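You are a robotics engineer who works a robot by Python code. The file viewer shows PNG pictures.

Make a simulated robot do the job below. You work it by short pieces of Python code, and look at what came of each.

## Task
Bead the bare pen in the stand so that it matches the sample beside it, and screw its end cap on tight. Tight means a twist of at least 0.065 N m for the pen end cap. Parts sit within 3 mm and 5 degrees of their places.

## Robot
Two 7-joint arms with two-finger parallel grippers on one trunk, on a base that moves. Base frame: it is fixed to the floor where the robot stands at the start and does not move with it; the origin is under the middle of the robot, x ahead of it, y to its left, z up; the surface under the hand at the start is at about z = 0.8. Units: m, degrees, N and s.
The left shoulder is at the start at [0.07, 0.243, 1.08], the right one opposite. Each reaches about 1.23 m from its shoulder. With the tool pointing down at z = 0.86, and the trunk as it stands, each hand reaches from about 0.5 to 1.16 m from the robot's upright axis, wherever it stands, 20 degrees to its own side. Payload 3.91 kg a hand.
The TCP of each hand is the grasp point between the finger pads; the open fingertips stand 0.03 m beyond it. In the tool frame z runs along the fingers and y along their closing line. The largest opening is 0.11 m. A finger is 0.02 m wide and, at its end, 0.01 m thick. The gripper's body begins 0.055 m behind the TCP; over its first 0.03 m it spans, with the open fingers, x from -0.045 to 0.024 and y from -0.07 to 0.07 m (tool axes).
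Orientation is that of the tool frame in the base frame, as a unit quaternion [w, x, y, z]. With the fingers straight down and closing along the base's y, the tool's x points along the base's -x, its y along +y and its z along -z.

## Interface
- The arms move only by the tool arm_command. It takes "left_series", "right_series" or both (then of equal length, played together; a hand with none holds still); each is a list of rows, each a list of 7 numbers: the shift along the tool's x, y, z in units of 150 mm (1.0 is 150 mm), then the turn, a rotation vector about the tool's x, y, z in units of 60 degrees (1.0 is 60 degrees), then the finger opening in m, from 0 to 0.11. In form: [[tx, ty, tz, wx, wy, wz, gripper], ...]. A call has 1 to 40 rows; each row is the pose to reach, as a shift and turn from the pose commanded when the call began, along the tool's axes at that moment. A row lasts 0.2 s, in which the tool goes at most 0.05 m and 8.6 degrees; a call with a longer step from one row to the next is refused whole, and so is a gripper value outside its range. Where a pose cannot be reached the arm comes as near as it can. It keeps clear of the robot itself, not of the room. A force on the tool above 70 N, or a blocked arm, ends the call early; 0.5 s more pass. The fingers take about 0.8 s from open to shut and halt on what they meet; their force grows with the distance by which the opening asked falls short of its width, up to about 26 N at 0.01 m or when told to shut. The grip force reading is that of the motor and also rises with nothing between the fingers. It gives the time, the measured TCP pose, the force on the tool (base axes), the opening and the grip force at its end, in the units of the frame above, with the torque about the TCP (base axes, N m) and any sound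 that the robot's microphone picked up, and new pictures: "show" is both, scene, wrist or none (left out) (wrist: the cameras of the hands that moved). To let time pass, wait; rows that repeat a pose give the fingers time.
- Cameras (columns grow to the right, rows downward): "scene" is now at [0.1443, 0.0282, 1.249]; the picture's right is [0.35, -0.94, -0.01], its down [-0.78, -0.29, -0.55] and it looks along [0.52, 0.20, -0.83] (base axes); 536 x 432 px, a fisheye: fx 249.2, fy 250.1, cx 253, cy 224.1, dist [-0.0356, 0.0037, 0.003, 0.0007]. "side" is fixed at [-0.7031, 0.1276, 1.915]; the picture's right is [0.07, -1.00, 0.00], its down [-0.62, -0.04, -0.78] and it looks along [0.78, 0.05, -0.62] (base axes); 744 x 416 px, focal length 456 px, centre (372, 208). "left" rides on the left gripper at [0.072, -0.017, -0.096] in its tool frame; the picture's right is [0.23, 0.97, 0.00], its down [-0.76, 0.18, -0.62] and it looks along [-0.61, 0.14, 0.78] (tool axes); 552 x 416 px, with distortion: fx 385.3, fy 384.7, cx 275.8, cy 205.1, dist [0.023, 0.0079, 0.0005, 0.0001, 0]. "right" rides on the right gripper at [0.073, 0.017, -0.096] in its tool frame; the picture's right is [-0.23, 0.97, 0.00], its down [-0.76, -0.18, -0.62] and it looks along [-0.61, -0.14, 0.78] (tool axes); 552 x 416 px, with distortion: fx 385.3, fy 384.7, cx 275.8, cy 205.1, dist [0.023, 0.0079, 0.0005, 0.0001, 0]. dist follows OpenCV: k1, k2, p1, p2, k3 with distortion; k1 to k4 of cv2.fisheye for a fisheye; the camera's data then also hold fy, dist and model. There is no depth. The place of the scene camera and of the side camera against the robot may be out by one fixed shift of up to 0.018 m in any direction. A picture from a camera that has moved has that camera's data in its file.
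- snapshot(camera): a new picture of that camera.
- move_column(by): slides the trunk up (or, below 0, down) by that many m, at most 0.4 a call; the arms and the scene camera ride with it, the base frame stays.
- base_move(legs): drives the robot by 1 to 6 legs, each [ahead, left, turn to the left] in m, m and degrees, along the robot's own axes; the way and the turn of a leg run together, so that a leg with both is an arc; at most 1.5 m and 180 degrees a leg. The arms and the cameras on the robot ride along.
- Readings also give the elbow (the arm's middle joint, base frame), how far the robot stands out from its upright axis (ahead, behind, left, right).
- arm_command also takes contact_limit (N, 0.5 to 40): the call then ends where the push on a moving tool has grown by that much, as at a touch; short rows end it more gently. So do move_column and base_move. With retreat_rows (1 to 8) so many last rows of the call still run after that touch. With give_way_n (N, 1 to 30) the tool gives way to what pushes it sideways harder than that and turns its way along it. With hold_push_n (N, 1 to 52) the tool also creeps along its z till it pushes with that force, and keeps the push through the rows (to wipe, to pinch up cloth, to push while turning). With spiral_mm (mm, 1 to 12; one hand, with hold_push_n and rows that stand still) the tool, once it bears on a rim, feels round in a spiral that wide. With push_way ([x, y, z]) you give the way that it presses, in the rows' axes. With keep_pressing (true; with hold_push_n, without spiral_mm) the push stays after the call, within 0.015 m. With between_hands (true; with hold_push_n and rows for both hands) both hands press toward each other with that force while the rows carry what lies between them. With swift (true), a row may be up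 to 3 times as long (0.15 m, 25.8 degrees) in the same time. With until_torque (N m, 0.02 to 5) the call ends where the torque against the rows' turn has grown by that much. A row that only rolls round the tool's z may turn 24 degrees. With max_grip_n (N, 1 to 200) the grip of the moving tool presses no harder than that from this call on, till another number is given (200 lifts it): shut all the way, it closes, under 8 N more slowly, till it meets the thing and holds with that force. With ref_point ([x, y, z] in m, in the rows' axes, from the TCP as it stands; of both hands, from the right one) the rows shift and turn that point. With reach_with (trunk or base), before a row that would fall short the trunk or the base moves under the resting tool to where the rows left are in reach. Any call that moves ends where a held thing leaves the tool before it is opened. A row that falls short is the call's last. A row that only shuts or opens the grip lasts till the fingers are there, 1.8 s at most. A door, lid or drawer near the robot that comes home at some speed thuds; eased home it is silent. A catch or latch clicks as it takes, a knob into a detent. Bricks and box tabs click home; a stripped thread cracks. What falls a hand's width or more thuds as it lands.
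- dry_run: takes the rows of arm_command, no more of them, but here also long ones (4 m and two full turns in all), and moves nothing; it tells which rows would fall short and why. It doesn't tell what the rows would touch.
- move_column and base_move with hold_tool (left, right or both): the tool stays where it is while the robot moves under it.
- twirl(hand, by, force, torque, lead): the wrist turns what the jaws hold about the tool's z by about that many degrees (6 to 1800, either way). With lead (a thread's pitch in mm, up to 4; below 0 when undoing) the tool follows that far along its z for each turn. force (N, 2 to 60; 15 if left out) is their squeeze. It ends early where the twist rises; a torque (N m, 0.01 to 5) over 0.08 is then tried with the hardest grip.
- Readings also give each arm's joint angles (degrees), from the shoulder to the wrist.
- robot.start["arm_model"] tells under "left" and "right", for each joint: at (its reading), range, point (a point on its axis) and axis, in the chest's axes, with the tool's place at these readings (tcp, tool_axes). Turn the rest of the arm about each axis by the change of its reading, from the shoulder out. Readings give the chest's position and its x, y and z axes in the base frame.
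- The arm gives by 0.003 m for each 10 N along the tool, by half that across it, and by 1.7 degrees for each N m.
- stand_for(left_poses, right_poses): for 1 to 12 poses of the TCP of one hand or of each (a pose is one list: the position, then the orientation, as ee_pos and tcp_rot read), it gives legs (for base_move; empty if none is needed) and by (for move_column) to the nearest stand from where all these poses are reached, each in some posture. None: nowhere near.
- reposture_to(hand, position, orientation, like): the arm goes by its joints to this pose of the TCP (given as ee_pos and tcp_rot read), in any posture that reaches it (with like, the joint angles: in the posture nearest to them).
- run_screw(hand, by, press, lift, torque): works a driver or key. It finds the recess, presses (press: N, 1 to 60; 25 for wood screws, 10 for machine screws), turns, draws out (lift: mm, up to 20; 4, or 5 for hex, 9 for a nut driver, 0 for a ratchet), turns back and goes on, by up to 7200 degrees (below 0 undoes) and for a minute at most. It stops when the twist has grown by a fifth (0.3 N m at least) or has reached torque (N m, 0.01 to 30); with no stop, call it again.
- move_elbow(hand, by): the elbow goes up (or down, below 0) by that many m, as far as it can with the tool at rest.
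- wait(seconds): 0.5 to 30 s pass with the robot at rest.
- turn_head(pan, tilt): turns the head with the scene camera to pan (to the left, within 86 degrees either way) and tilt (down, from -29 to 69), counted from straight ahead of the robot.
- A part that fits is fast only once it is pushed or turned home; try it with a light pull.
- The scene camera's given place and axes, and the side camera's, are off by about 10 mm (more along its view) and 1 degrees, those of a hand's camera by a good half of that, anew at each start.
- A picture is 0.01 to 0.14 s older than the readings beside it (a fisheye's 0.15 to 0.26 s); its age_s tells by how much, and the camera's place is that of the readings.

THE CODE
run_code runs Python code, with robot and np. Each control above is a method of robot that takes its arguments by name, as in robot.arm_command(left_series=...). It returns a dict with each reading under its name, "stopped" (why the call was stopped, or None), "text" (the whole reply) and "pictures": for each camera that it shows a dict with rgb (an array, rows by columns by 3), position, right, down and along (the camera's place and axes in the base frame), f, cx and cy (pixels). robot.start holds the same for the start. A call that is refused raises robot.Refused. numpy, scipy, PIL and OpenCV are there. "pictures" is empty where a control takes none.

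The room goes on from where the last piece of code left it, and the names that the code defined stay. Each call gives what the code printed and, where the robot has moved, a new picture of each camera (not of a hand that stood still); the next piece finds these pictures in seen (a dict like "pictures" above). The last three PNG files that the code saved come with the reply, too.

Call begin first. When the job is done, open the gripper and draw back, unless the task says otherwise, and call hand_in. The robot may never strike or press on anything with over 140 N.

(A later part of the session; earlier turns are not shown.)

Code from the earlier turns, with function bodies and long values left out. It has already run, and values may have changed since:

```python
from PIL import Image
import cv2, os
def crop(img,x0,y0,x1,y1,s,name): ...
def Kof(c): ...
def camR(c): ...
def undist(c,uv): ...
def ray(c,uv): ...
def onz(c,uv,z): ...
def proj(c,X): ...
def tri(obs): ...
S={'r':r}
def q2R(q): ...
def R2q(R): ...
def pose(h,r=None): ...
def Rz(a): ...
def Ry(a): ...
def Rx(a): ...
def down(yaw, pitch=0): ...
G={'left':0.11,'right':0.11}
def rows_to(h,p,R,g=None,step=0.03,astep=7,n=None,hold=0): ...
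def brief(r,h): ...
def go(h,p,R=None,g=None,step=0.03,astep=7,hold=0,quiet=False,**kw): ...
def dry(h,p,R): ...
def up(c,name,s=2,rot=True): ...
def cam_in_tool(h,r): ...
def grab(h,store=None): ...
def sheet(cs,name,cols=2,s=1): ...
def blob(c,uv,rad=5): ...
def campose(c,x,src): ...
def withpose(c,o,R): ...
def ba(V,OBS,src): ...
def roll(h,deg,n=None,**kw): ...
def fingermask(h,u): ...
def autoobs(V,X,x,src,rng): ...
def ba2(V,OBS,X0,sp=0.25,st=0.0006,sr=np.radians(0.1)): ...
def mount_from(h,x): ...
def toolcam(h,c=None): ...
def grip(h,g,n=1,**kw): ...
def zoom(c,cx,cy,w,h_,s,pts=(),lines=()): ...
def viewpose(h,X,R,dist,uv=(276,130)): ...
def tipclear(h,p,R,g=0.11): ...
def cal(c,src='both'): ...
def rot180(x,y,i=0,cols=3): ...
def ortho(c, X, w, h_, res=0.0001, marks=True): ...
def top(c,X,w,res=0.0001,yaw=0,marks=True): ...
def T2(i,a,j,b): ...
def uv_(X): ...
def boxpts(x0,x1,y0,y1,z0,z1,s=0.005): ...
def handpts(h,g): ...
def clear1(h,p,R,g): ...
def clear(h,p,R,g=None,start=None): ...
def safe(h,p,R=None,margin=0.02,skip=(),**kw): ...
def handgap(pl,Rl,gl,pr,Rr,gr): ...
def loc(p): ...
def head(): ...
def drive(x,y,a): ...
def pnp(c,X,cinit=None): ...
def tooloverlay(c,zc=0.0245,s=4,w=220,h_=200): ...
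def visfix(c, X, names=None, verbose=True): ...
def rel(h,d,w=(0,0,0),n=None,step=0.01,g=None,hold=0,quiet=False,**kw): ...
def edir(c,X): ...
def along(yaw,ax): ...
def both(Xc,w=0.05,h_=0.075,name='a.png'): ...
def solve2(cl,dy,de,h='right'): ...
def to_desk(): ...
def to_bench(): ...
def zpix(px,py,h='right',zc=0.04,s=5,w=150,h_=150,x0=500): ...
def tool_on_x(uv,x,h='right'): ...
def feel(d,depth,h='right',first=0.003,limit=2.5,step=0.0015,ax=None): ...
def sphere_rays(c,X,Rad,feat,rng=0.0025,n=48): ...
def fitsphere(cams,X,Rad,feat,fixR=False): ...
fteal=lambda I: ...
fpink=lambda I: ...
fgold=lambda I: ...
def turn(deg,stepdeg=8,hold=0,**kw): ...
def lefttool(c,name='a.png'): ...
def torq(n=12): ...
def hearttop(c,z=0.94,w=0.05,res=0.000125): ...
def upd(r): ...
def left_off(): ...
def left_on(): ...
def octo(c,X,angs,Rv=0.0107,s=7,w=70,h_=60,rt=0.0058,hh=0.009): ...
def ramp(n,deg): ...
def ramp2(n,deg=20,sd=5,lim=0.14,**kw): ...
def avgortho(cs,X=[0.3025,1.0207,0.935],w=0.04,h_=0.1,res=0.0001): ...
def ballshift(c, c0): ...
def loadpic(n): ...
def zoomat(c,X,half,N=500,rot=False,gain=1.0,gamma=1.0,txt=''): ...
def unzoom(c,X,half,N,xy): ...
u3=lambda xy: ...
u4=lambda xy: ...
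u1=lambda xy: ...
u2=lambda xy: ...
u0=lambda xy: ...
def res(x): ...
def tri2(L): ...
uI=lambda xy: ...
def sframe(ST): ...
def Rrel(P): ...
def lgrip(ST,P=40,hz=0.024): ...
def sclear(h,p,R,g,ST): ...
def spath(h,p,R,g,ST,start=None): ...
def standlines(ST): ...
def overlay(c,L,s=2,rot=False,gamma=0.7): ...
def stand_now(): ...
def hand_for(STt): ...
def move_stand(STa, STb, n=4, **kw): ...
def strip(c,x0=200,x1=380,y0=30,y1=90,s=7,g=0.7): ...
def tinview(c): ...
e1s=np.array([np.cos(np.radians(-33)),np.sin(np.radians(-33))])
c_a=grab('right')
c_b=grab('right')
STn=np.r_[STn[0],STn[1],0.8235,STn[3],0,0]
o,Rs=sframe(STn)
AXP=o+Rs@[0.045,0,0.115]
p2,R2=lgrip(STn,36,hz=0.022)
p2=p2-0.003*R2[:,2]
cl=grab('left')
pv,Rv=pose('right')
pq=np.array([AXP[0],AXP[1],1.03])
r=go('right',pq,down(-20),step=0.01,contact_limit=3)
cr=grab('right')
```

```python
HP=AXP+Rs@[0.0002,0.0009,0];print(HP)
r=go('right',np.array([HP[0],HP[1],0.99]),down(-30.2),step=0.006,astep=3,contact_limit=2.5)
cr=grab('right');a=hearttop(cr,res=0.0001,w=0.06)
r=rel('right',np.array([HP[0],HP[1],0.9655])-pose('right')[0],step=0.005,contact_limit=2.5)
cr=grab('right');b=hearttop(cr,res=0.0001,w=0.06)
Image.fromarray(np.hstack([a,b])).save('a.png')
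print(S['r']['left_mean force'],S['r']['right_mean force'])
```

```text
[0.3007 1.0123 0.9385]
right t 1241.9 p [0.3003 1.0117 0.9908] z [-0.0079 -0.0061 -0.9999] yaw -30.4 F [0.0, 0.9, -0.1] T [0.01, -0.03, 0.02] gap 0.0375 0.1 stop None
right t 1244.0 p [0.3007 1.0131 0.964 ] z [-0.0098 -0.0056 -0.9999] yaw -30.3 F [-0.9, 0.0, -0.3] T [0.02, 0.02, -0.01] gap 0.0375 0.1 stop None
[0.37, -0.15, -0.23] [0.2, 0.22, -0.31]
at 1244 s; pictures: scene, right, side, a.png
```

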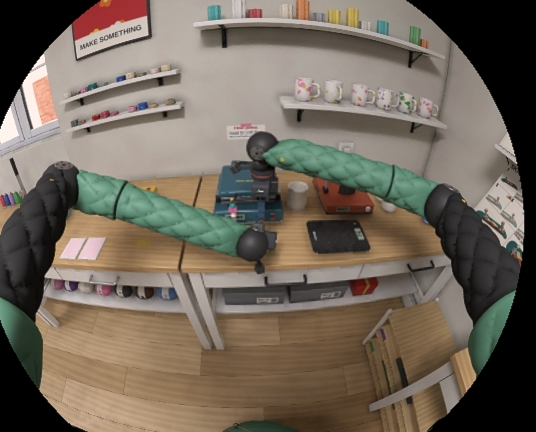

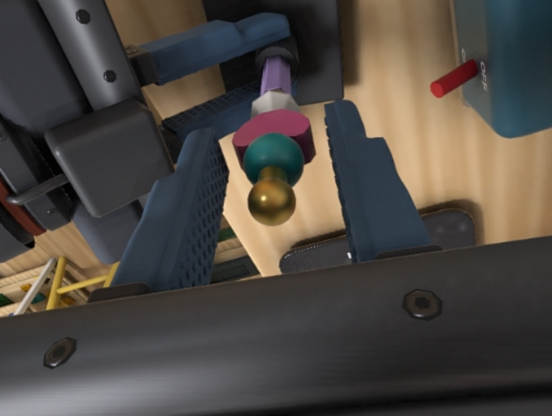

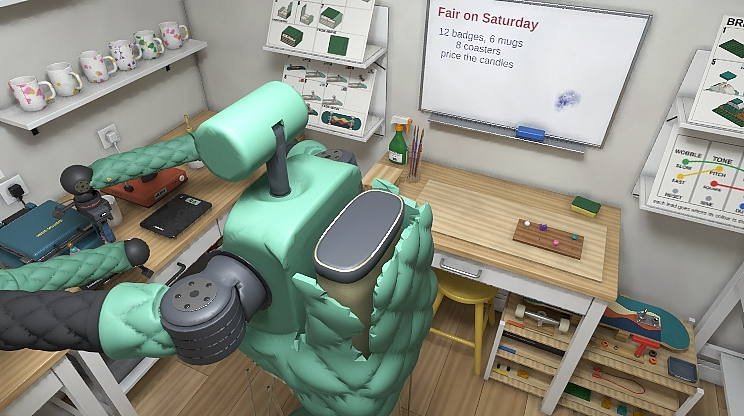

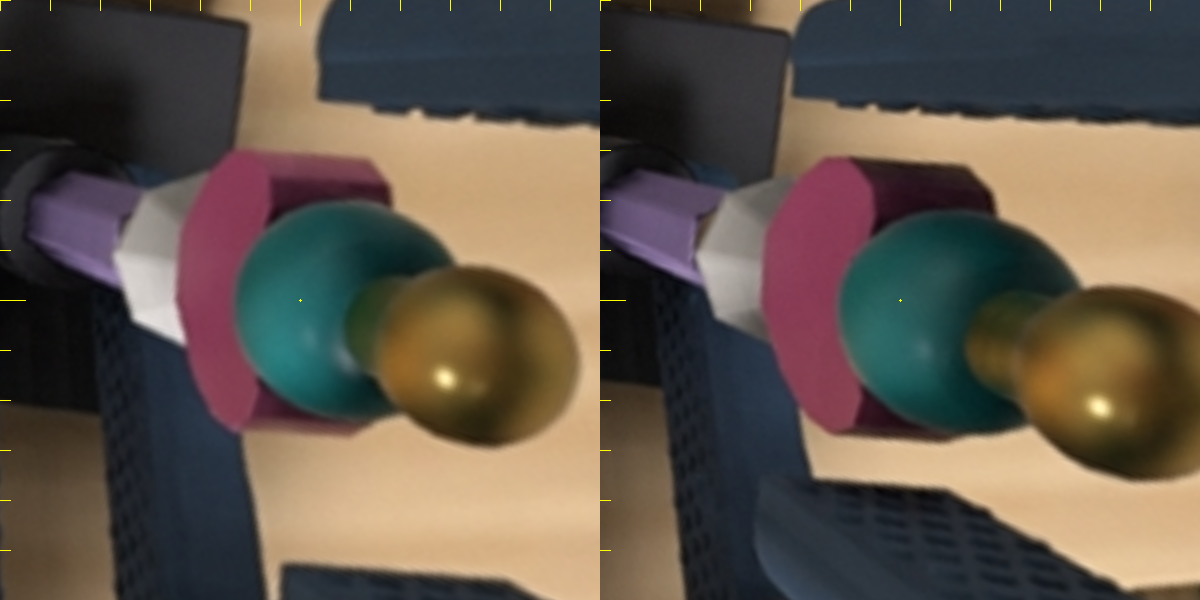

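```python
r=grip('right',0,1,max_grip_n=7);brief(r,'right')
r=grip('right',0,2,max_grip_n=20);brief(r,'right')
T,L=torq(4)
def hstep(deg,sd=4):
    k=int(np.ceil(abs(deg)/sd));rows=[[0,0,0,0,0,deg*(j+1)/k/60,G['right']] for j in range(k)]
    r=upd(robot.arm_command(right_series=rows,until_torque=0.3));brief(r,'right')
    snd=[l for l in r['text'].split('\n') if not l.startswith(('left','right','chest','head','stands','robot','trunk','clock'))]
    print('    left F',r['left_ft_force'],'T',r['left_ft_torque'],'gap',r['left_finger_gap'],snd)
    return r,bool(r['stopped'] or snd or np.linalg.norm(r['right_ft_force'])>9)
ims=[]
for i in range(3):
    r,bad=hstep(10)
    cr=grab('right');ims.append(top(cal(cr),[HP[0]-0.01,HP[1]+0.005,0.824],0.13,0.00026,STn[3]))
    if bad: break
Image.fromarray(np.hstack(ims)).save('a.png')
```

```text
right t 1245.8 p [0.301  1.0129 0.9645] z [-0.0093 -0.0037 -0.9999] yaw -30.3 F [-0.4, 0.4, 0.0] T [-0.01, 0.02, 0.0] gap 0.0271 7.0 stop None
right t 1246.3 p [0.3004 1.0136 0.9642] z [-0.0103 -0.0076 -0.9999] yaw -30.4 F [-0.5, -0.1, -0.7] T [0.04, 0.03, 0.01] gap 0.0265 17.8 stop None
right T [0.0025 0.0125 0.015 ] +- 0.0082915619758885 [ 0.03  0.01  0.03 -0.01] left T [ 0.0025 -0.0125 -0.015 ] F [-0.12, -0.13, 0.14]
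right t 1249.3 p [0.3001 1.0132 0.9644] z [-0.0089 -0.001  -1.    ] yaw -40.2 F [0.9, -0.3, -0.8] T [0.04, 0.01, 0.06] gap 0.0265 17.6 stop None
    left F [-0.3, 1.5, 0.1] T [-0.06, -0.16, -0.12] gap 0.0208 []
right t 1250.6 p [0.2991 1.0134 0.9631] z [-0.0017 -0.0036 -1.    ] yaw -49.6 F [1.0, -1.4, 0.3] T [0.01, 0.03, 0.17] gap 0.0265 18.9 stop None
    left F [-0.1, 0.5, -0.9] T [-0.13, -0.06, -0.13] gap 0.0208 []
right t 1252.4 p [0.3009 1.0132 0.9624] z [-0.0075 -0.0049 -1.    ] yaw -59.8 F [-0.7, -0.3, -1.1] T [0.02, -0.01, 0.22] gap 0.0273 19.0 stop None
    left F [0.2, 0.5, 0.6] T [-0.18, -0.21, -0.21] gap 0.0208 []
at 1253 s; pictures: scene, right, side, a.png
```

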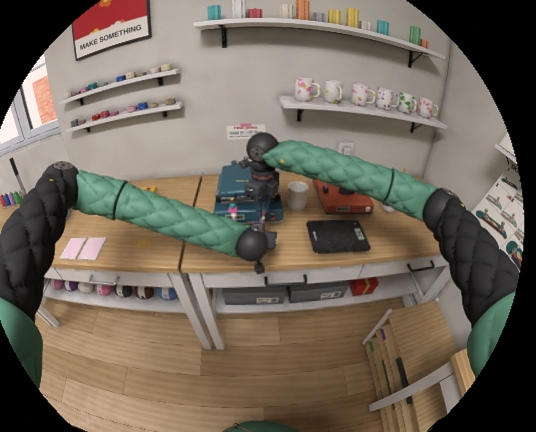

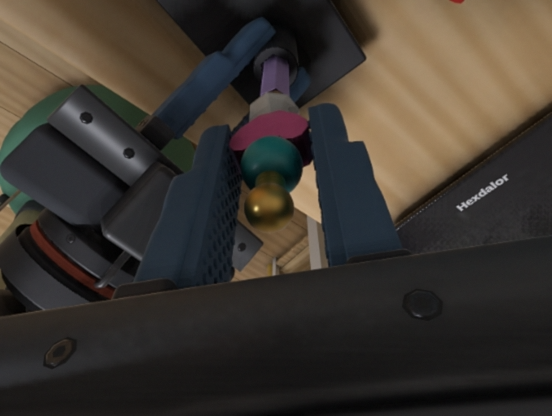

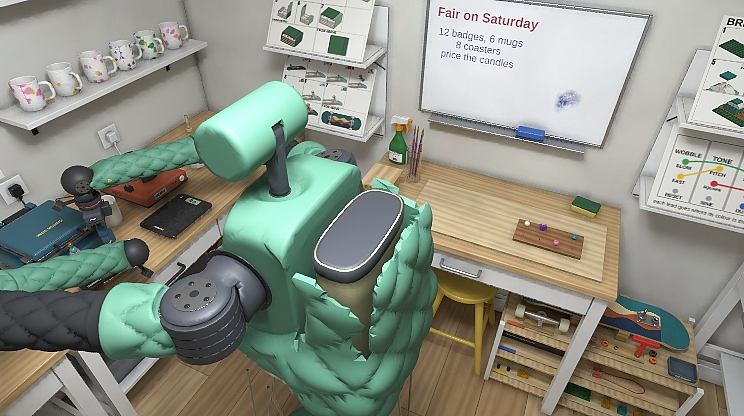

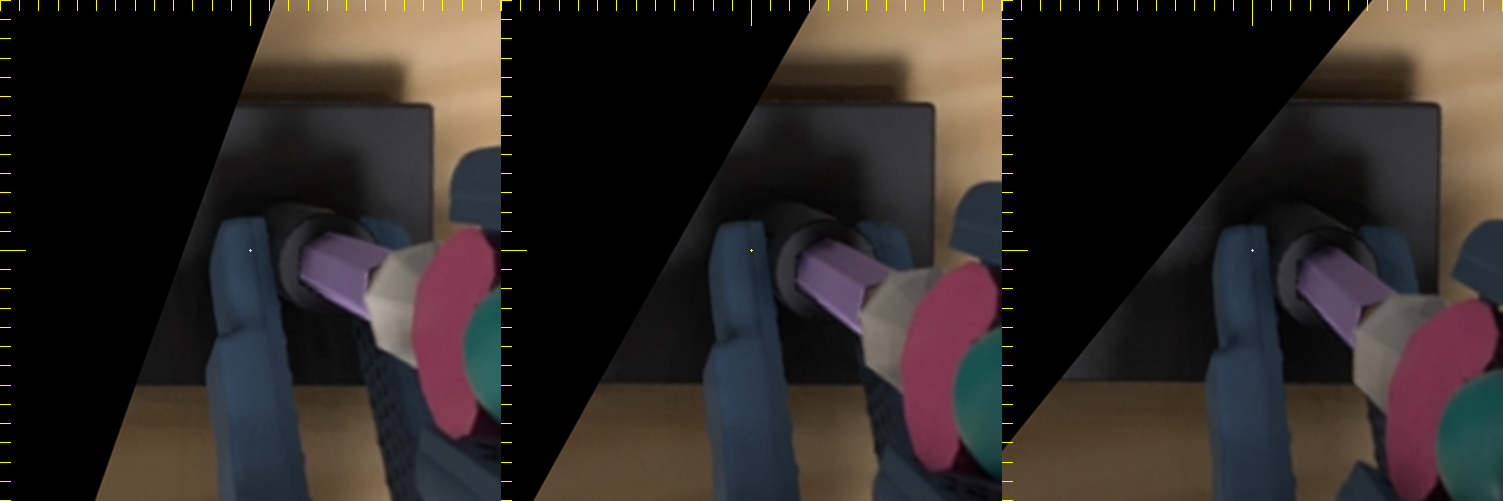

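```python
T,L=torq(6)
cs=[grab('right') for i in range(4)]
Image.fromarray(np.hstack([cv2.resize(c['rgb'][40:240,225:325],None,fx=3.7,fy=3.7,interpolation=cv2.INTER_CUBIC) for c in cs])).save('a.png')
print(S['r']['right_finger_gap'],S['r']['right_finger_force'])
```

```text
right T [0.0083 0.015  0.11  ] +- 0.014142135623730952 [0.15 0.14 0.12 0.12 0.08 0.05] left T [-0.03   -0.1083 -0.1683] F [-0.26, 0.08, -0.6]
0.0267 18.6
at 1258 s; pictures: scene, side, a.png
```

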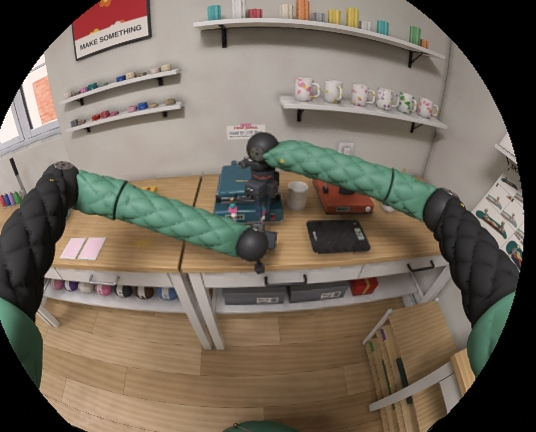

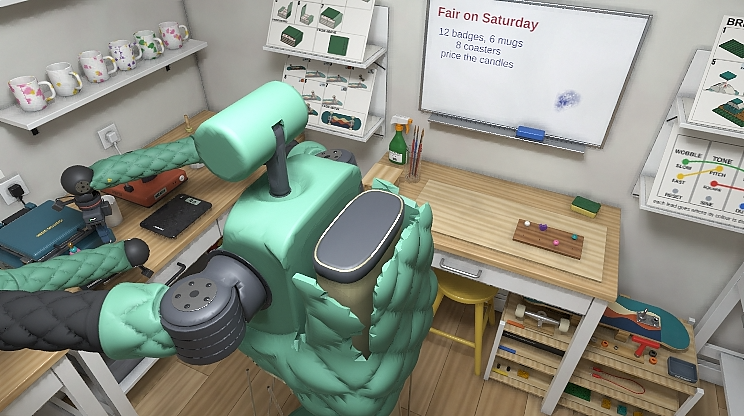

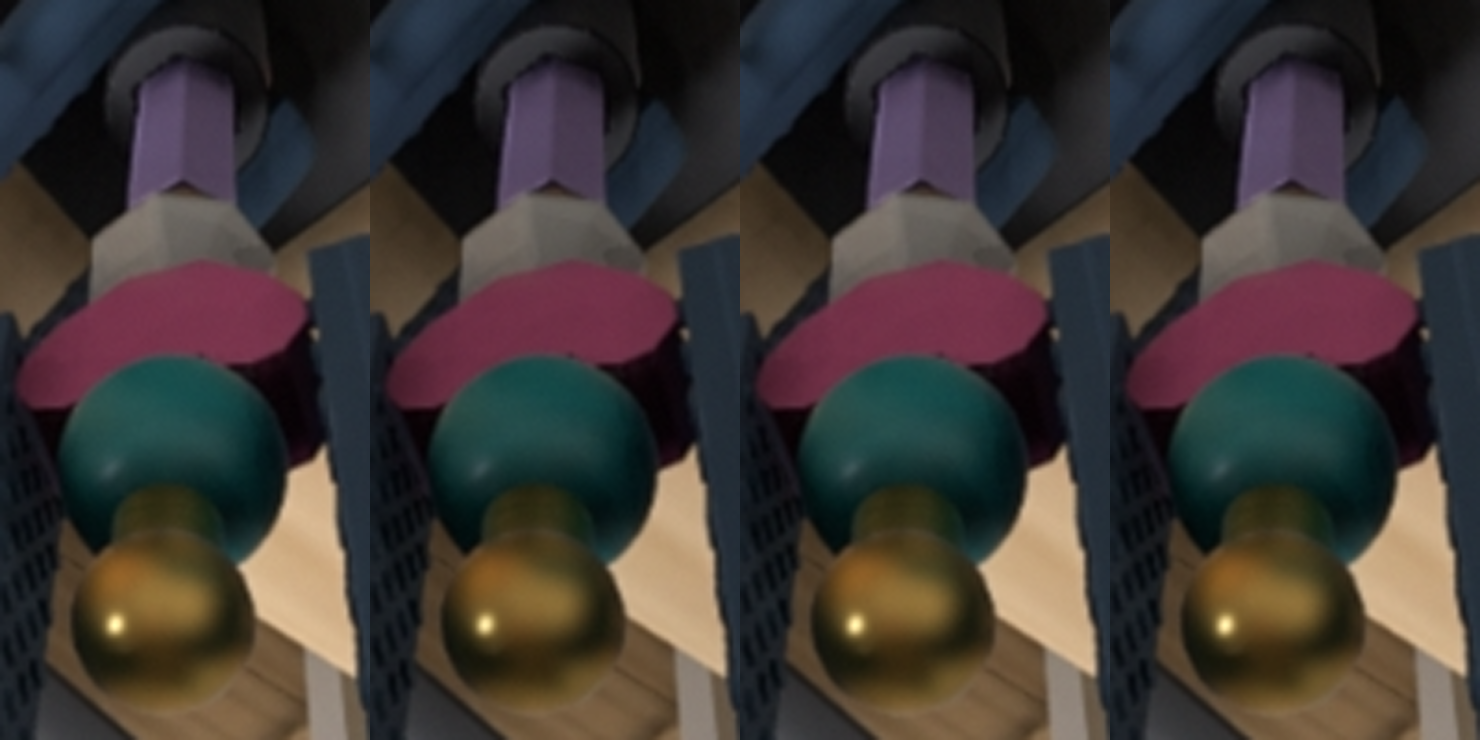

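```python
def yawR():
    p,R=pose('right');return np.degrees(np.arctan2(-R[1,0],-R[0,0]))
def slowturn(target,st=4,tl=0.10):
    while yawR()-target>0.7:
        d=min(st,yawR()-target)
        r=upd(robot.arm_command(right_series=[[0,0,0,0,0,d/2/60,G['right']],[0,0,0,0,0,d/60,G['right']]],until_torque=0.25))
        Ts=[r['right_ft_torque'][2]];txt=r['text'];Fm=np.linalg.norm(r['right_ft_force'])
        for k in range(10):
            r2=upd(robot.wait(seconds=0.8));Ts.append(r2['right_ft_torque'][2]);txt+='\n'+r2['text']
            if np.mean(Ts[-2:])<tl: break
        snd=[l for l in txt.split('\n') if l and not l.startswith(('left','right','chest','head','stands','robot','trunk','clock'))]
        print('yaw %.1f'%yawR(),Ts,'F %.1f'%Fm,'gap',r2['right_finger_gap'],r2['left_finger_gap'],snd)
        if r['stopped'] or snd or Fm>9 or np.mean(Ts[-2:])>0.17: return False
    return True
ok=slowturn(-92)
cr=grab('right');Image.fromarray(top(cal(cr),[HP[0]-0.01,HP[1]+0.005,0.824],0.13,0.0002,STn[3])).save('a.png')
```

```text
yaw -64.0 [0.1, 0.09] F 0.8 gap 0.0267 0.0208 []
yaw -68.1 [0.14, 0.1, 0.12, 0.07] F 2.6 gap 0.0267 0.0208 []
yaw -71.9 [0.13, 0.09, 0.08] F 1.4 gap 0.0267 0.0208 []
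yaw -76.0 [0.18, 0.14, 0.09, 0.08] F 1.9 gap 0.0267 0.0208 []
yaw -80.0 [0.11, 0.11, 0.1, 0.12, 0.09, 0.05] F 0.9 gap 0.0267 0.0208 []
yaw -84.3 [0.14, 0.07, 0.09] F 1.6 gap 0.0266 0.0208 []
yaw -88.1 [0.14, 0.12, 0.08, 0.06] F 0.9 gap 0.0266 0.0208 []
yaw -92.0 [0.12, 0.1, 0.07] F 1.3 gap 0.0266 0.0208 []
at 1281 s; pictures: scene, right, side, a.png
```

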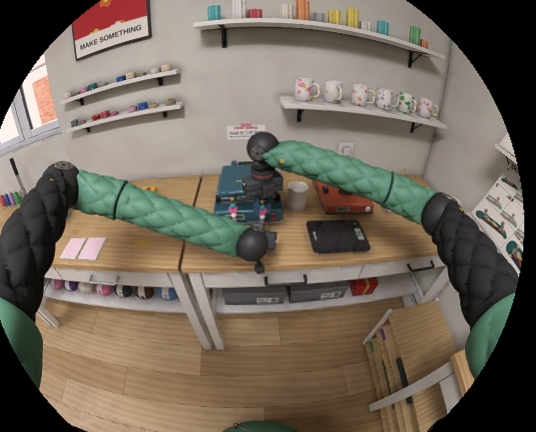

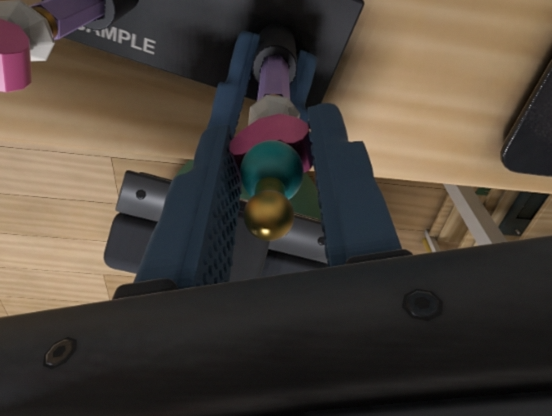

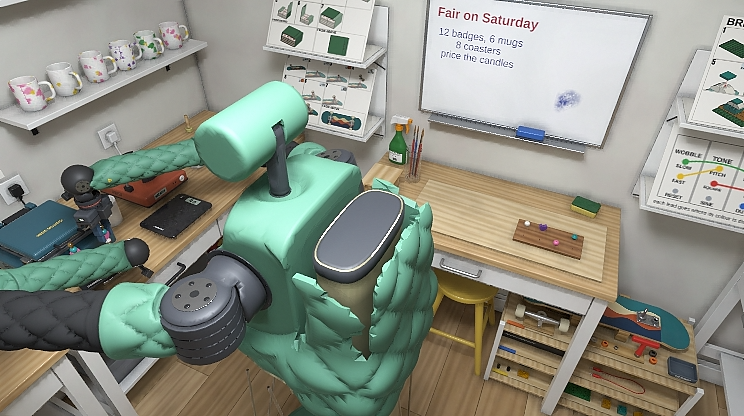

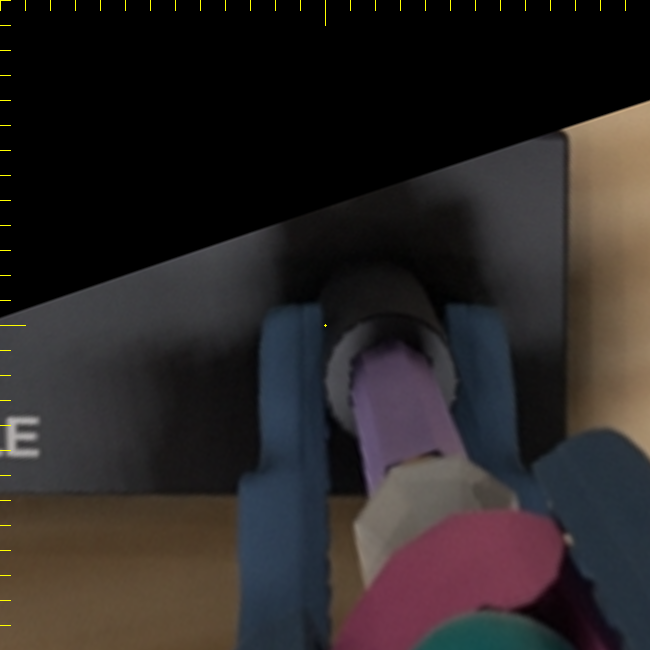

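```python
ok=slowturn(-126);print(ok)
r=upd(robot.wait(seconds=3));brief(r,'right')
r=grip('right',0,2,max_grip_n=5);r=grip('right',0.038,3);brief(r,'right')
print([l for l in r['text'].split('\n') if not l.startswith(('left','right','chest','head','stands','robot','trunk','clock'))])
r=rel('right',[0,0,0.033],step=0.008,contact_limit=2.5)
cr=grab('right')
Image.fromarray(top(cal(cr),[HP[0],HP[1],0.94],0.06,0.00007,STn[3])).save('a.png')
Image.fromarray(top(cal(cr),list(o[:2])+[0.824],0.2,0.0002,STn[3])).save('b.png')
```

```text
yaw -96.0 [0.15, 0.1, 0.11, 0.06] F 2.3 gap 0.0267 0.0208 []
yaw -100.1 [0.15, 0.06, 0.08] F 1.4 gap 0.0266 0.0208 []
yaw -103.8 [0.13, 0.11, 0.09, 0.11, 0.04] F 2.3 gap 0.0266 0.0208 []
yaw -108.0 [0.12, 0.09, 0.1] F 2.1 gap 0.0266 0.0208 []
yaw -111.8 [0.15, 0.13, 0.11, 0.1, 0.06] F 12.2 gap 0.0265 0.0208 []
False
right t 1299.9 p [0.3008 1.013  0.9647] z [-0.0116 -0.0006 -0.9999] yaw -111.8 F [-1.5, 0.3, -0.6] T [0.09, 0.13, 0.01] gap 0.0265 18.3 stop None
right t 1302.3 p [0.3009 1.0121 0.964 ] z [-0.0066 -0.0045 -1.    ] yaw -112.2 F [-0.3, 0.0, -0.3] T [0.0, 0.0, 0.0] gap 0.0384 0.2 stop None
[]
right t 1304.1 p [0.3008 1.013  0.9973] z [-0.0066 -0.0045 -1.    ] yaw -112.2 F [0.6, 0.2, 0.5] T [-0.02, 0.02, 0.0] gap 0.0384 0.1 stop None
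at 1305 s; pictures: scene, right, side, a.png, b.png
```

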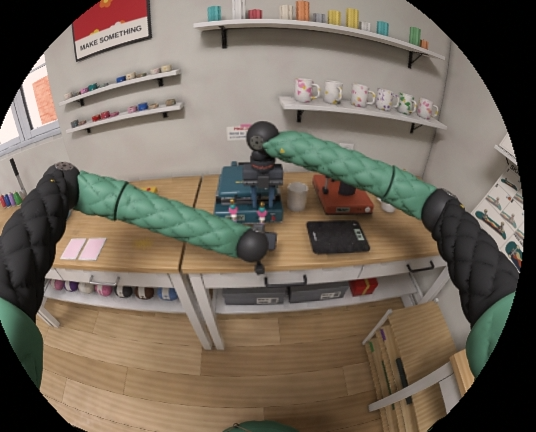

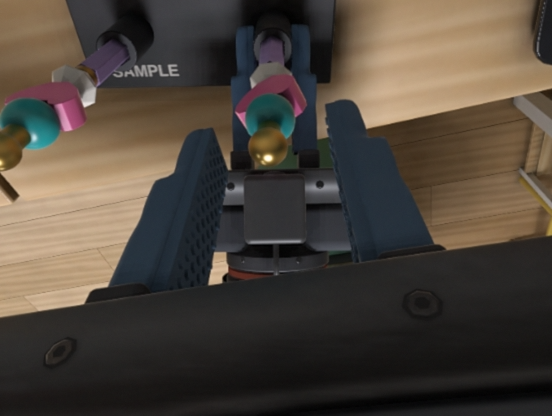

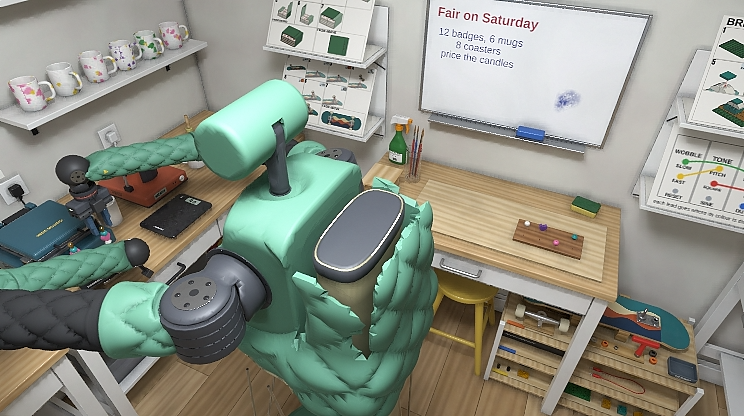

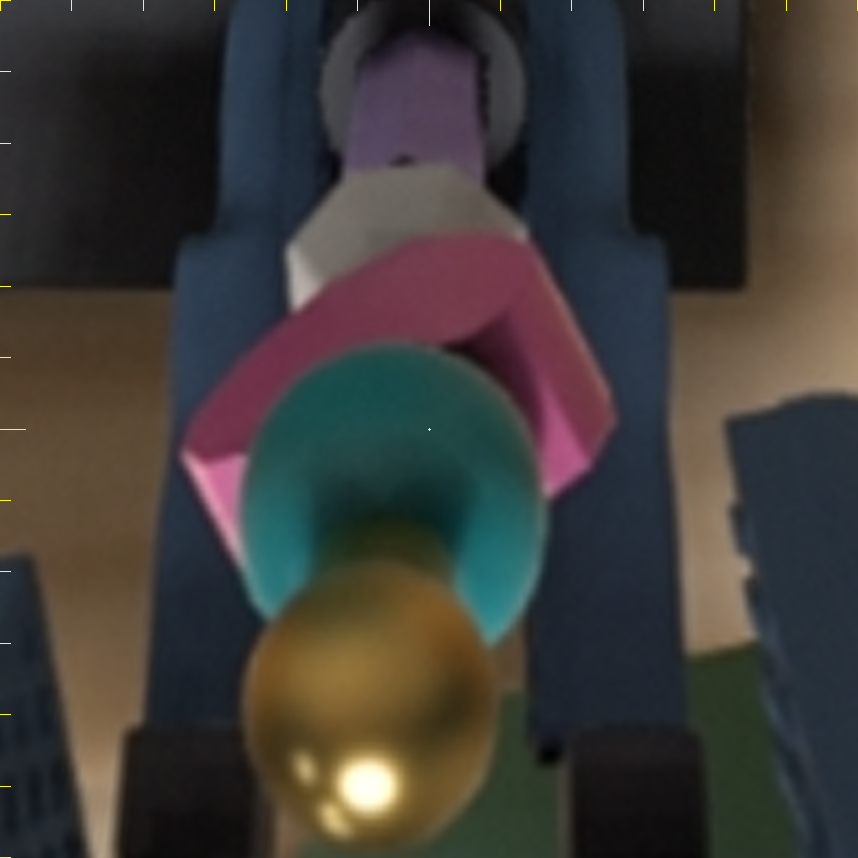

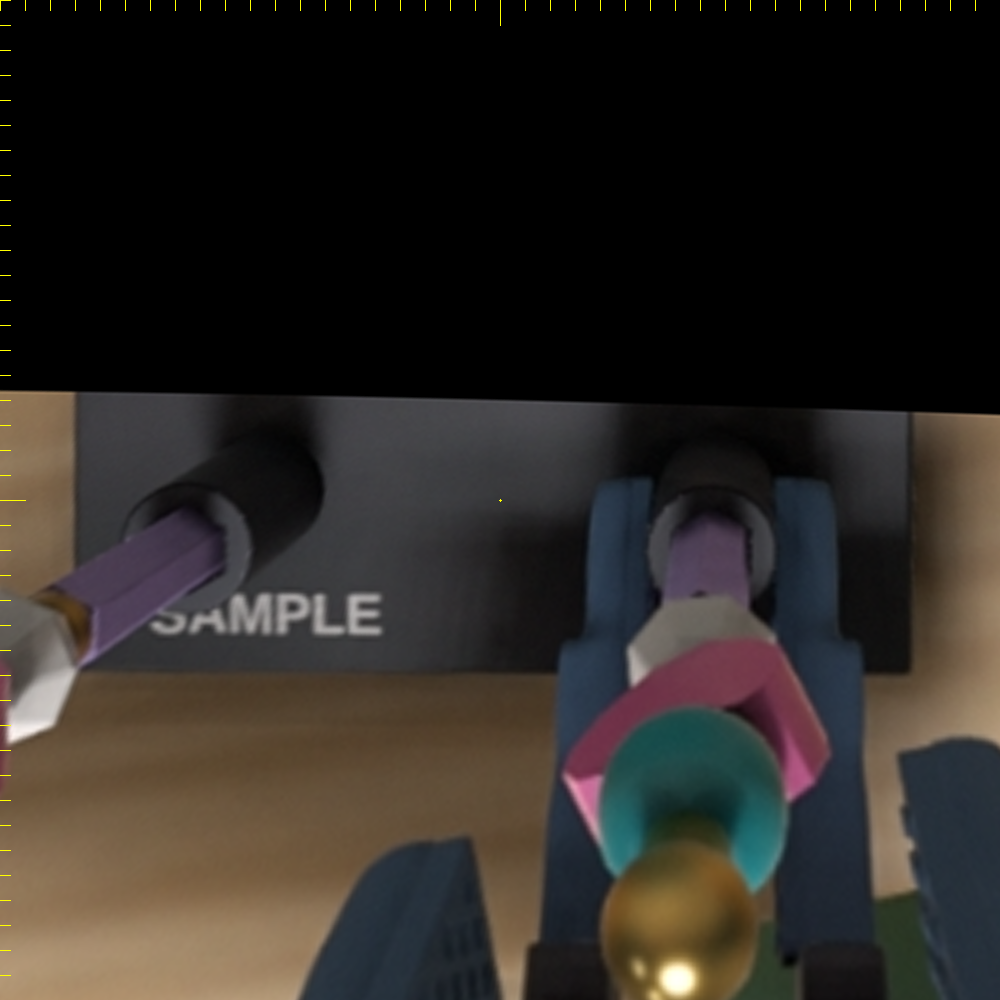

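```python
HP2=HP+Rs@[-0.0012,0,0]
r=go('right',np.array([HP2[0],HP2[1],0.99]),down(-95),step=0.006,astep=4,contact_limit=2.5)
r=rel('right',np.array([HP2[0],HP2[1],0.9655])-pose('right')[0],step=0.005,contact_limit=2.5)
cr=grab('right');a=hearttop(cr,res=0.0001,w=0.06)
r=grip('right',0,1,max_grip_n=7);brief(r,'right')
r=grip('right',0,2,max_grip_n=18);brief(r,'right')
ok=slowturn(-137,st=3,tl=0.09);print(ok)
r=upd(robot.wait(seconds=2));brief(r,'right')
cr=grab('right');b=hearttop(cr,res=0.0001,w=0.06)
Image.fromarray(np.hstack([a,b])).save('a.png')
```

```text
right t 1306.0 p [0.2994 1.0116 0.9904] z [ 0.0001  0.0028 -1.    ] yaw -95.3 F [-0.1, 0.7, -0.5] T [-0.04, 0.0, 0.0] gap 0.0384 0.1 stop None
right t 1307.3 p [0.3    1.013  0.9646] z [-0.0012  0.0043 -1.    ] yaw -95.3 F [0.1, -0.3, -0.5] T [-0.01, 0.03, -0.02] gap 0.0384 0.1 stop None
right t 1309.0 p [0.2996 1.0128 0.9642] z [-0.0042  0.0016 -1.    ] yaw -95.3 F [0.6, 0.7, -0.1] T [0.0, 0.03, 0.03] gap 0.0266 6.1 stop None
right t 1309.5 p [0.2998 1.0129 0.9645] z [-0.0056  0.0003 -1.    ] yaw -95.3 F [-0.8, 0.8, 0.5] T [0.0, 0.02, 0.0] gap 0.0263 17.0 stop None
yaw -98.0 [0.01, 0.0] F 0.6 gap 0.0263 0.0208 []
yaw -100.9 [-0.01, 0.02] F 0.8 gap 0.0263 0.0208 []
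yaw -104.1 [-0.03, 0.0] F 1.2 gap 0.0263 0.0208 []
yaw -106.7 [-0.02, 0.0] F 0.5 gap 0.0263 0.0208 []
yaw -109.8 [0.02, 0.01] F 1.6 gap 0.0263 0.0208 []
yaw -113.0 [0.08, 0.0] F 12.5 gap 0.0265 0.0208 []
False
right t 1320.7 p [0.2991 1.0133 0.9641] z [ 0.0006  0.0028 -1.    ] yaw -113.0 F [-0.1, -2.5, 9.6] T [-0.13, 0.08, 0.08] gap 0.0268 16.4 stop None
at 1321 s; pictures: scene, right, side, a.png
```

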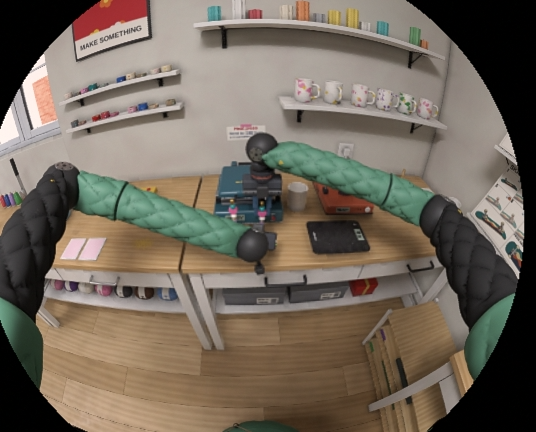

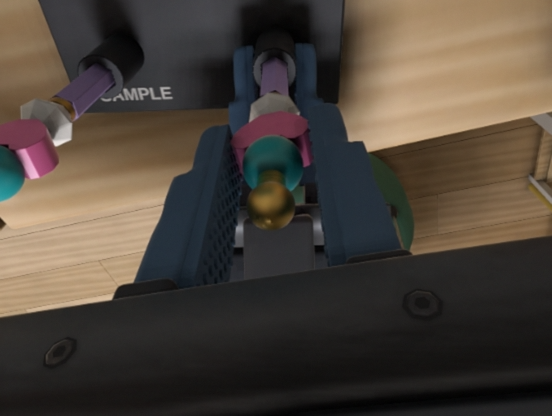

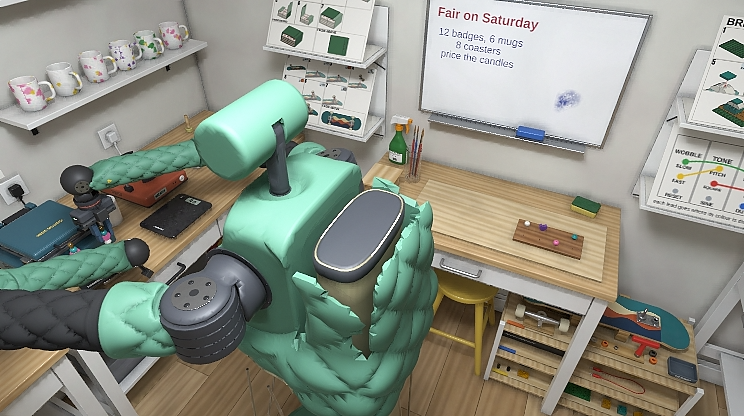

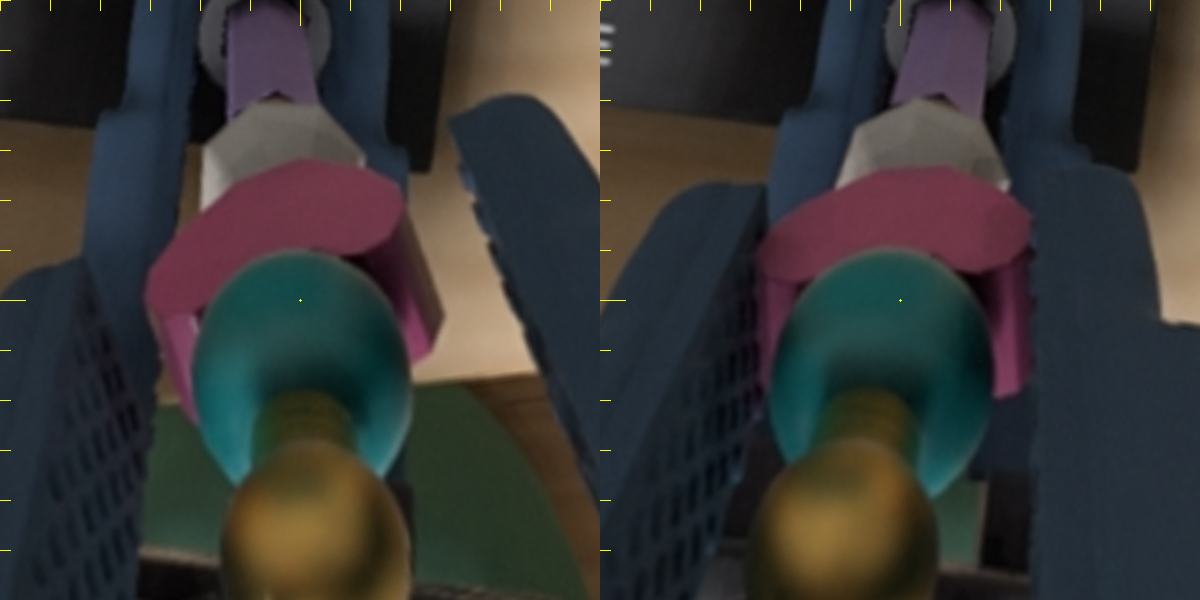

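```python
for i in range(6):
    r=upd(robot.wait(seconds=0.5));print(r['right_mean force'],r['right_ft_force'],r['right_ft_torque'],'| left',r['left_mean force'],r['left_ft_torque'],r['right_finger_gap'],r['right_ee_pos'])
cl=grab('left');cr=grab('right')
Image.fromarray(np.hstack([cv2.resize(cl['rgb'][40:330,200:380][::-1,::-1],None,fx=3,fy=3,interpolation=cv2.INTER_CUBIC),cv2.resize(cr['rgb'][0:290,190:370],None,fx=3,fy=3,interpolation=cv2.INTER_CUBIC)])).save('a.png')
print(handgap(*pose('left'),0.021,*pose('right'),0.027))
```

```text
[-0.2, -0.27, 1.55] [0.8, -0.3, 0.0] [0.04, -0.02, 0.03] | left [0.63, 0.16, 0.94] [0.02, 0.06, 0.04] 0.0268 [0.2991, 1.0133, 0.9642]
[0.11, -0.45, 1.82] [-0.3, -2.0, 4.0] [-0.09, 0.07, 0.06] | left [0.11, 0.61, 1.0] [-0.1, 0.03, -0.02] 0.0268 [0.2991, 1.0133, 0.9641]
[-0.11, -0.28, 1.02] [0.5, 1.6, 0.0] [0.15, -0.01, 0.0] | left [0.39, 0.36, 1.13] [0.1, -0.07, 0.05] 0.0268 [0.2991, 1.0133, 0.9641]
[0.13, -0.09, 1.18] [0.0, 0.8, 0.2] [0.09, -0.04, 0.04] | left [0.18, -0.04, 1.21] [0.01, -0.06, -0.09] 0.0268 [0.2991, 1.0133, 0.9642]
[-0.15, -0.04, 1.02] [-0.5, 0.3, -0.4] [0.07, -0.05, 0.02] | left [0.13, 0.23, 1.18] [0.0, 0.0, -0.14] 0.0266 [0.2991, 1.0134, 0.9642]
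[-0.03, 0.14, 1.63] [0.0, 0.2, 0.1] [0.1, -0.02, 0.03] | left [0.35, 0.23, 1.21] [0.05, 0.01, -0.07] 0.0266 [0.2991, 1.0134, 0.9642]
0.023188573891801696
at 1325 s; pictures: scene, side, a.png
```

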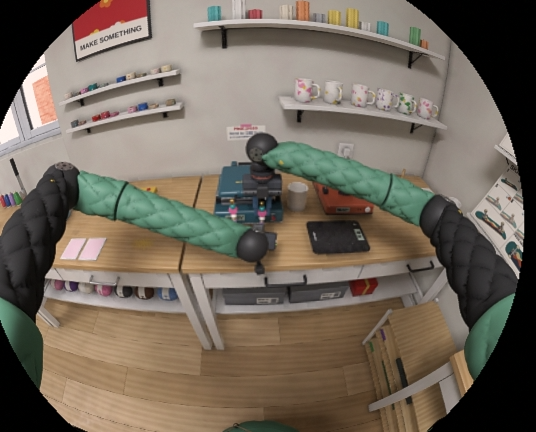

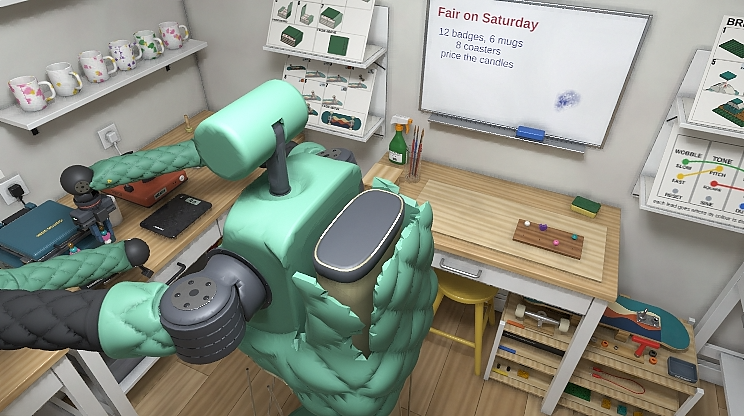

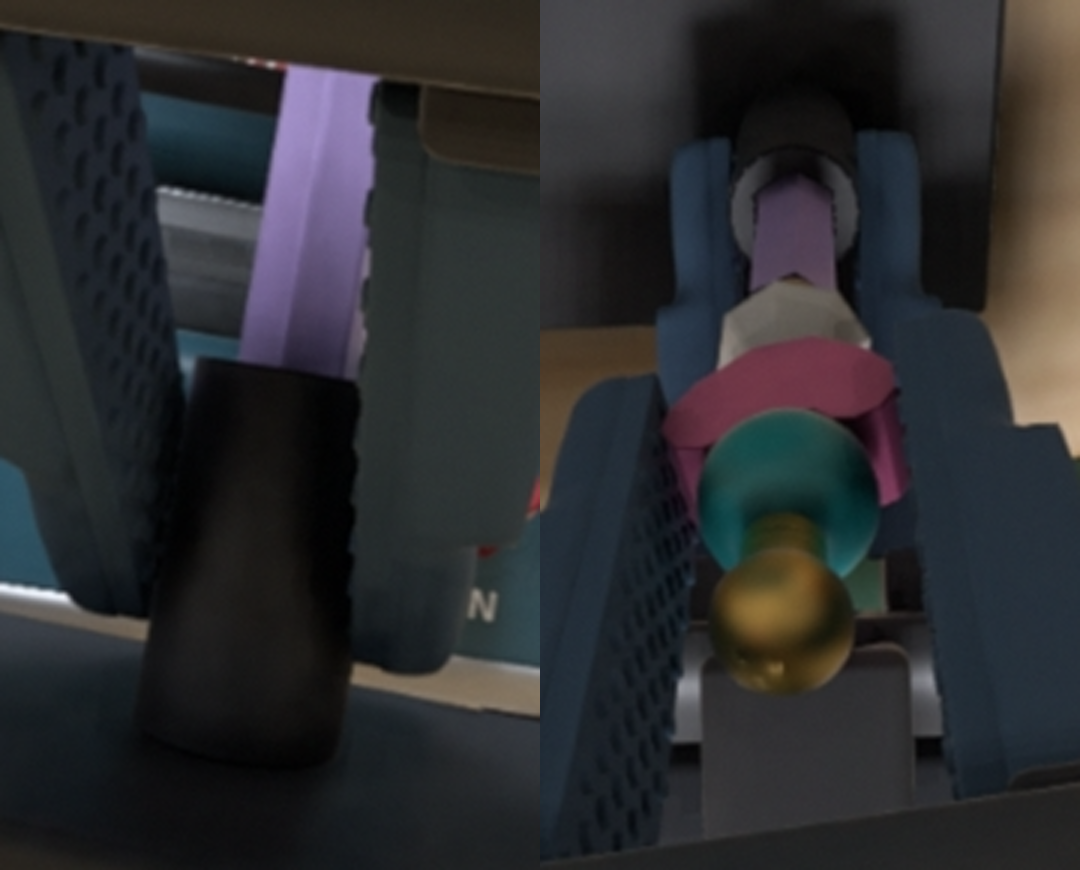

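```python
r=rel('right',[0,0,0.001],step=0.004,hold=2)
def slowturn(target,st=3,tl=0.10):
    while yawR()-target>0.7:
        d=min(st,yawR()-target)
        r=upd(robot.arm_command(right_series=[[0,0,0,0,0,d/2/60,G['right']],[0,0,0,0,0,d/60,G['right']]],until_torque=0.3))
        Ts=[r['right_ft_torque'][2]];txt=r['text']
        for k in range(8):
            r2=upd(robot.wait(seconds=0.8));Ts.append(r2['right_ft_torque'][2]);txt+='\n'+r2['text']
            if np.mean(Ts[-2:])<tl: break
        Fm=np.linalg.norm(r2['right_mean force'])
        snd=[l for l in txt.split('\n') if l and not l.startswith(('left','right','chest','head','stands','robot','trunk','clock'))]
        print('yaw %.1f'%yawR(),Ts,'F',r['right_ft_force'],'mean %.1f'%Fm,'gap',r2['right_finger_gap'],r2['left_finger_gap'],snd)
        if r['stopped'] or snd or Fm>6 or np.mean(Ts[-2:])>0.17: return False
    return True
ok=slowturn(-131.5);print(ok)
r=upd(robot.wait(seconds=3));brief(r,'right')
if ok:
    r=turn(-8,2,hold=2)
    r=rel('right',[0,0,-0.001],step=0.004,hold=2)
cr=grab('right')
Image.fromarray(top(cal(cr),[HP[0],HP[1],0.94],0.06,0.00007,STn[3])).save('a.png')
```

```text
right t 1325.9 p [0.2993 1.0135 0.9643] z [ 0.0006  0.0028 -1.    ] yaw -113.0 F [0.1, 0.6, -0.2] T [0.06, -0.04, 0.02] gap 0.0266 16.9 stop None
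yaw -116.0 [0.09, 0.05] F [-0.6, -0.1, 0.5] mean 1.1 gap 0.0268 0.0208 []
yaw -118.9 [0.08, 0.05] F [0.4, 0.0, 4.2] mean 0.3 gap 0.0268 0.0208 []
yaw -121.9 [0.09, 0.07] F [-0.3, 0.1, -2.8] mean 2.2 gap 0.0268 0.0208 []
yaw -124.7 [0.12, 0.09, 0.06] F [-0.1, -1.2, -0.9] mean 0.9 gap 0.0268 0.0208 []
yaw -127.8 [0.1, 0.08] F [-1.7, -1.7, -0.5] mean 0.9 gap 0.0268 0.0208 []
yaw -130.8 [0.12, 0.09, 0.09] F [0.0, -0.9, -0.1] mean 1.1 gap 0.0268 0.0208 []
True
right t 1339.9 p [0.2993 1.0144 0.9667] z [ 0.0046  0.0043 -1.    ] yaw -130.8 F [0.3, 0.0, -0.9] T [0.05, 0.02, 0.06] gap 0.0268 17.4 stop None
right t 1342.0 p [0.2997 1.0141 0.9664] z [-0.0029  0.0053 -1.    ] yaw -122.9 F [-0.9, 1.1, 0.1] T [0.1, 0.03, 0.03] gap 0.0268 17.3 stop None
[72.5, 27.3, -75.0, 95.9, -105.4, 97.5, 76.5] ["right joints allow a turn about the tool's z of: [100.0, -250.0]"]
right t 1342.6 p [0.3014 1.0154 0.9654] z [-0.0046  0.0043 -1.    ] yaw -122.9 F [-0.8, 0.5, -0.8] T [0.04, 0.07, 0.02] gap 0.0268 16.5 stop None
at 1343 s; pictures: scene, right, side, a.png
```

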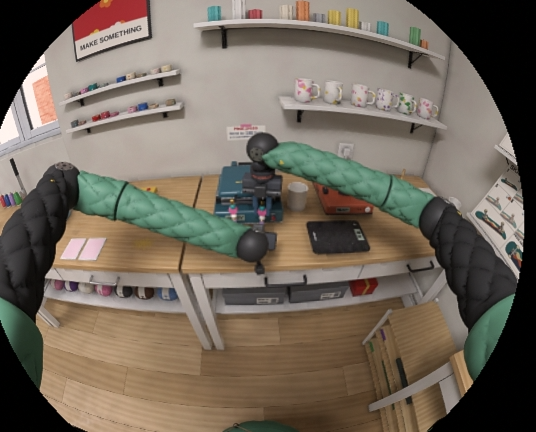

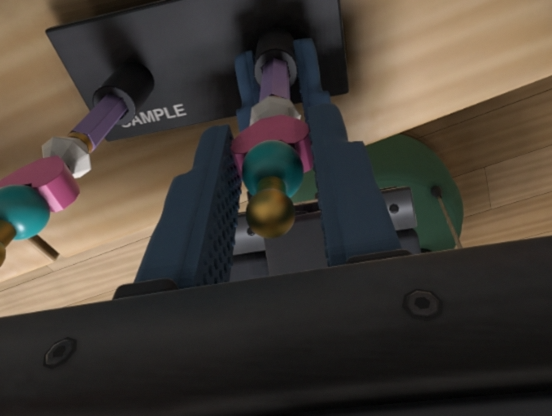

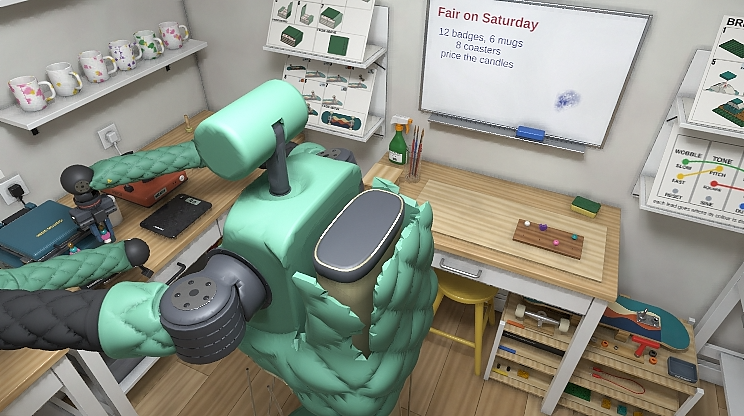

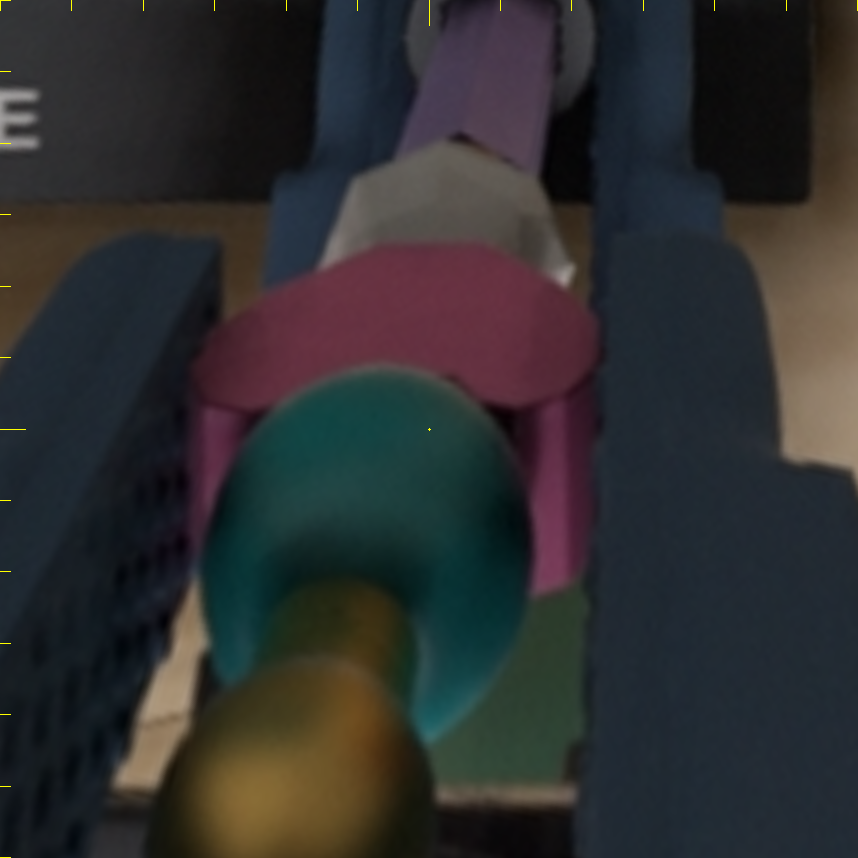

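```python
for i in range(6):
    r=rel('right',[0,0,-0.001],step=0.004,hold=2,quiet=True);print(pose('right')[0],r['right_mean force'])
    if r['right_mean force'][2]>1.2: break
r=grip('right',0,2,max_grip_n=4);r=grip('right',0.038,3);brief(r,'right')
r=rel('right',np.array([HP2[0],HP2[1],0.996])-pose('right')[0],step=0.008,contact_limit=2.5)
r=grip('right',0.024,2)
cr=grab('right')
Image.fromarray(np.hstack([top(cal(cr),[HP[0],HP[1],0.94],0.06,0.00008,STn[3])[:750],tooloverlay(cr,s=5,w=130,h_=150,zc=0.023)[:750]])).save('a.png')
```

```text
[0.3006 1.0146 0.9641] [-0.37, 0.83, -0.98]
[0.2996 1.0134 0.9631] [-0.8, 0.19, -0.78]
[0.2996 1.013  0.9625] [-0.21, 0.85, -0.01]
[0.3006 1.0132 0.9618] [-0.17, 0.8, -0.45]
[0.2996 1.0132 0.9604] [0.23, 0.6, 1.35]
right t 1348.2 p [0.2986 1.014  0.9593] z [ 0.0026  0.0037 -1.    ] yaw -123.0 F [0.8, -0.5, 0.7] T [0.0, 0.01, 0.03] gap 0.0381 0.0 stop None
right t 1350.1 p [0.302  1.0134 0.997 ] z [ 0.0026  0.0037 -1.    ] yaw -123.0 F [-0.3, 0.8, -0.5] T [-0.01, -0.03, 0.0] gap 0.0381 0.0 stop None
at 1353 s; pictures: scene, right, side, a.png
```

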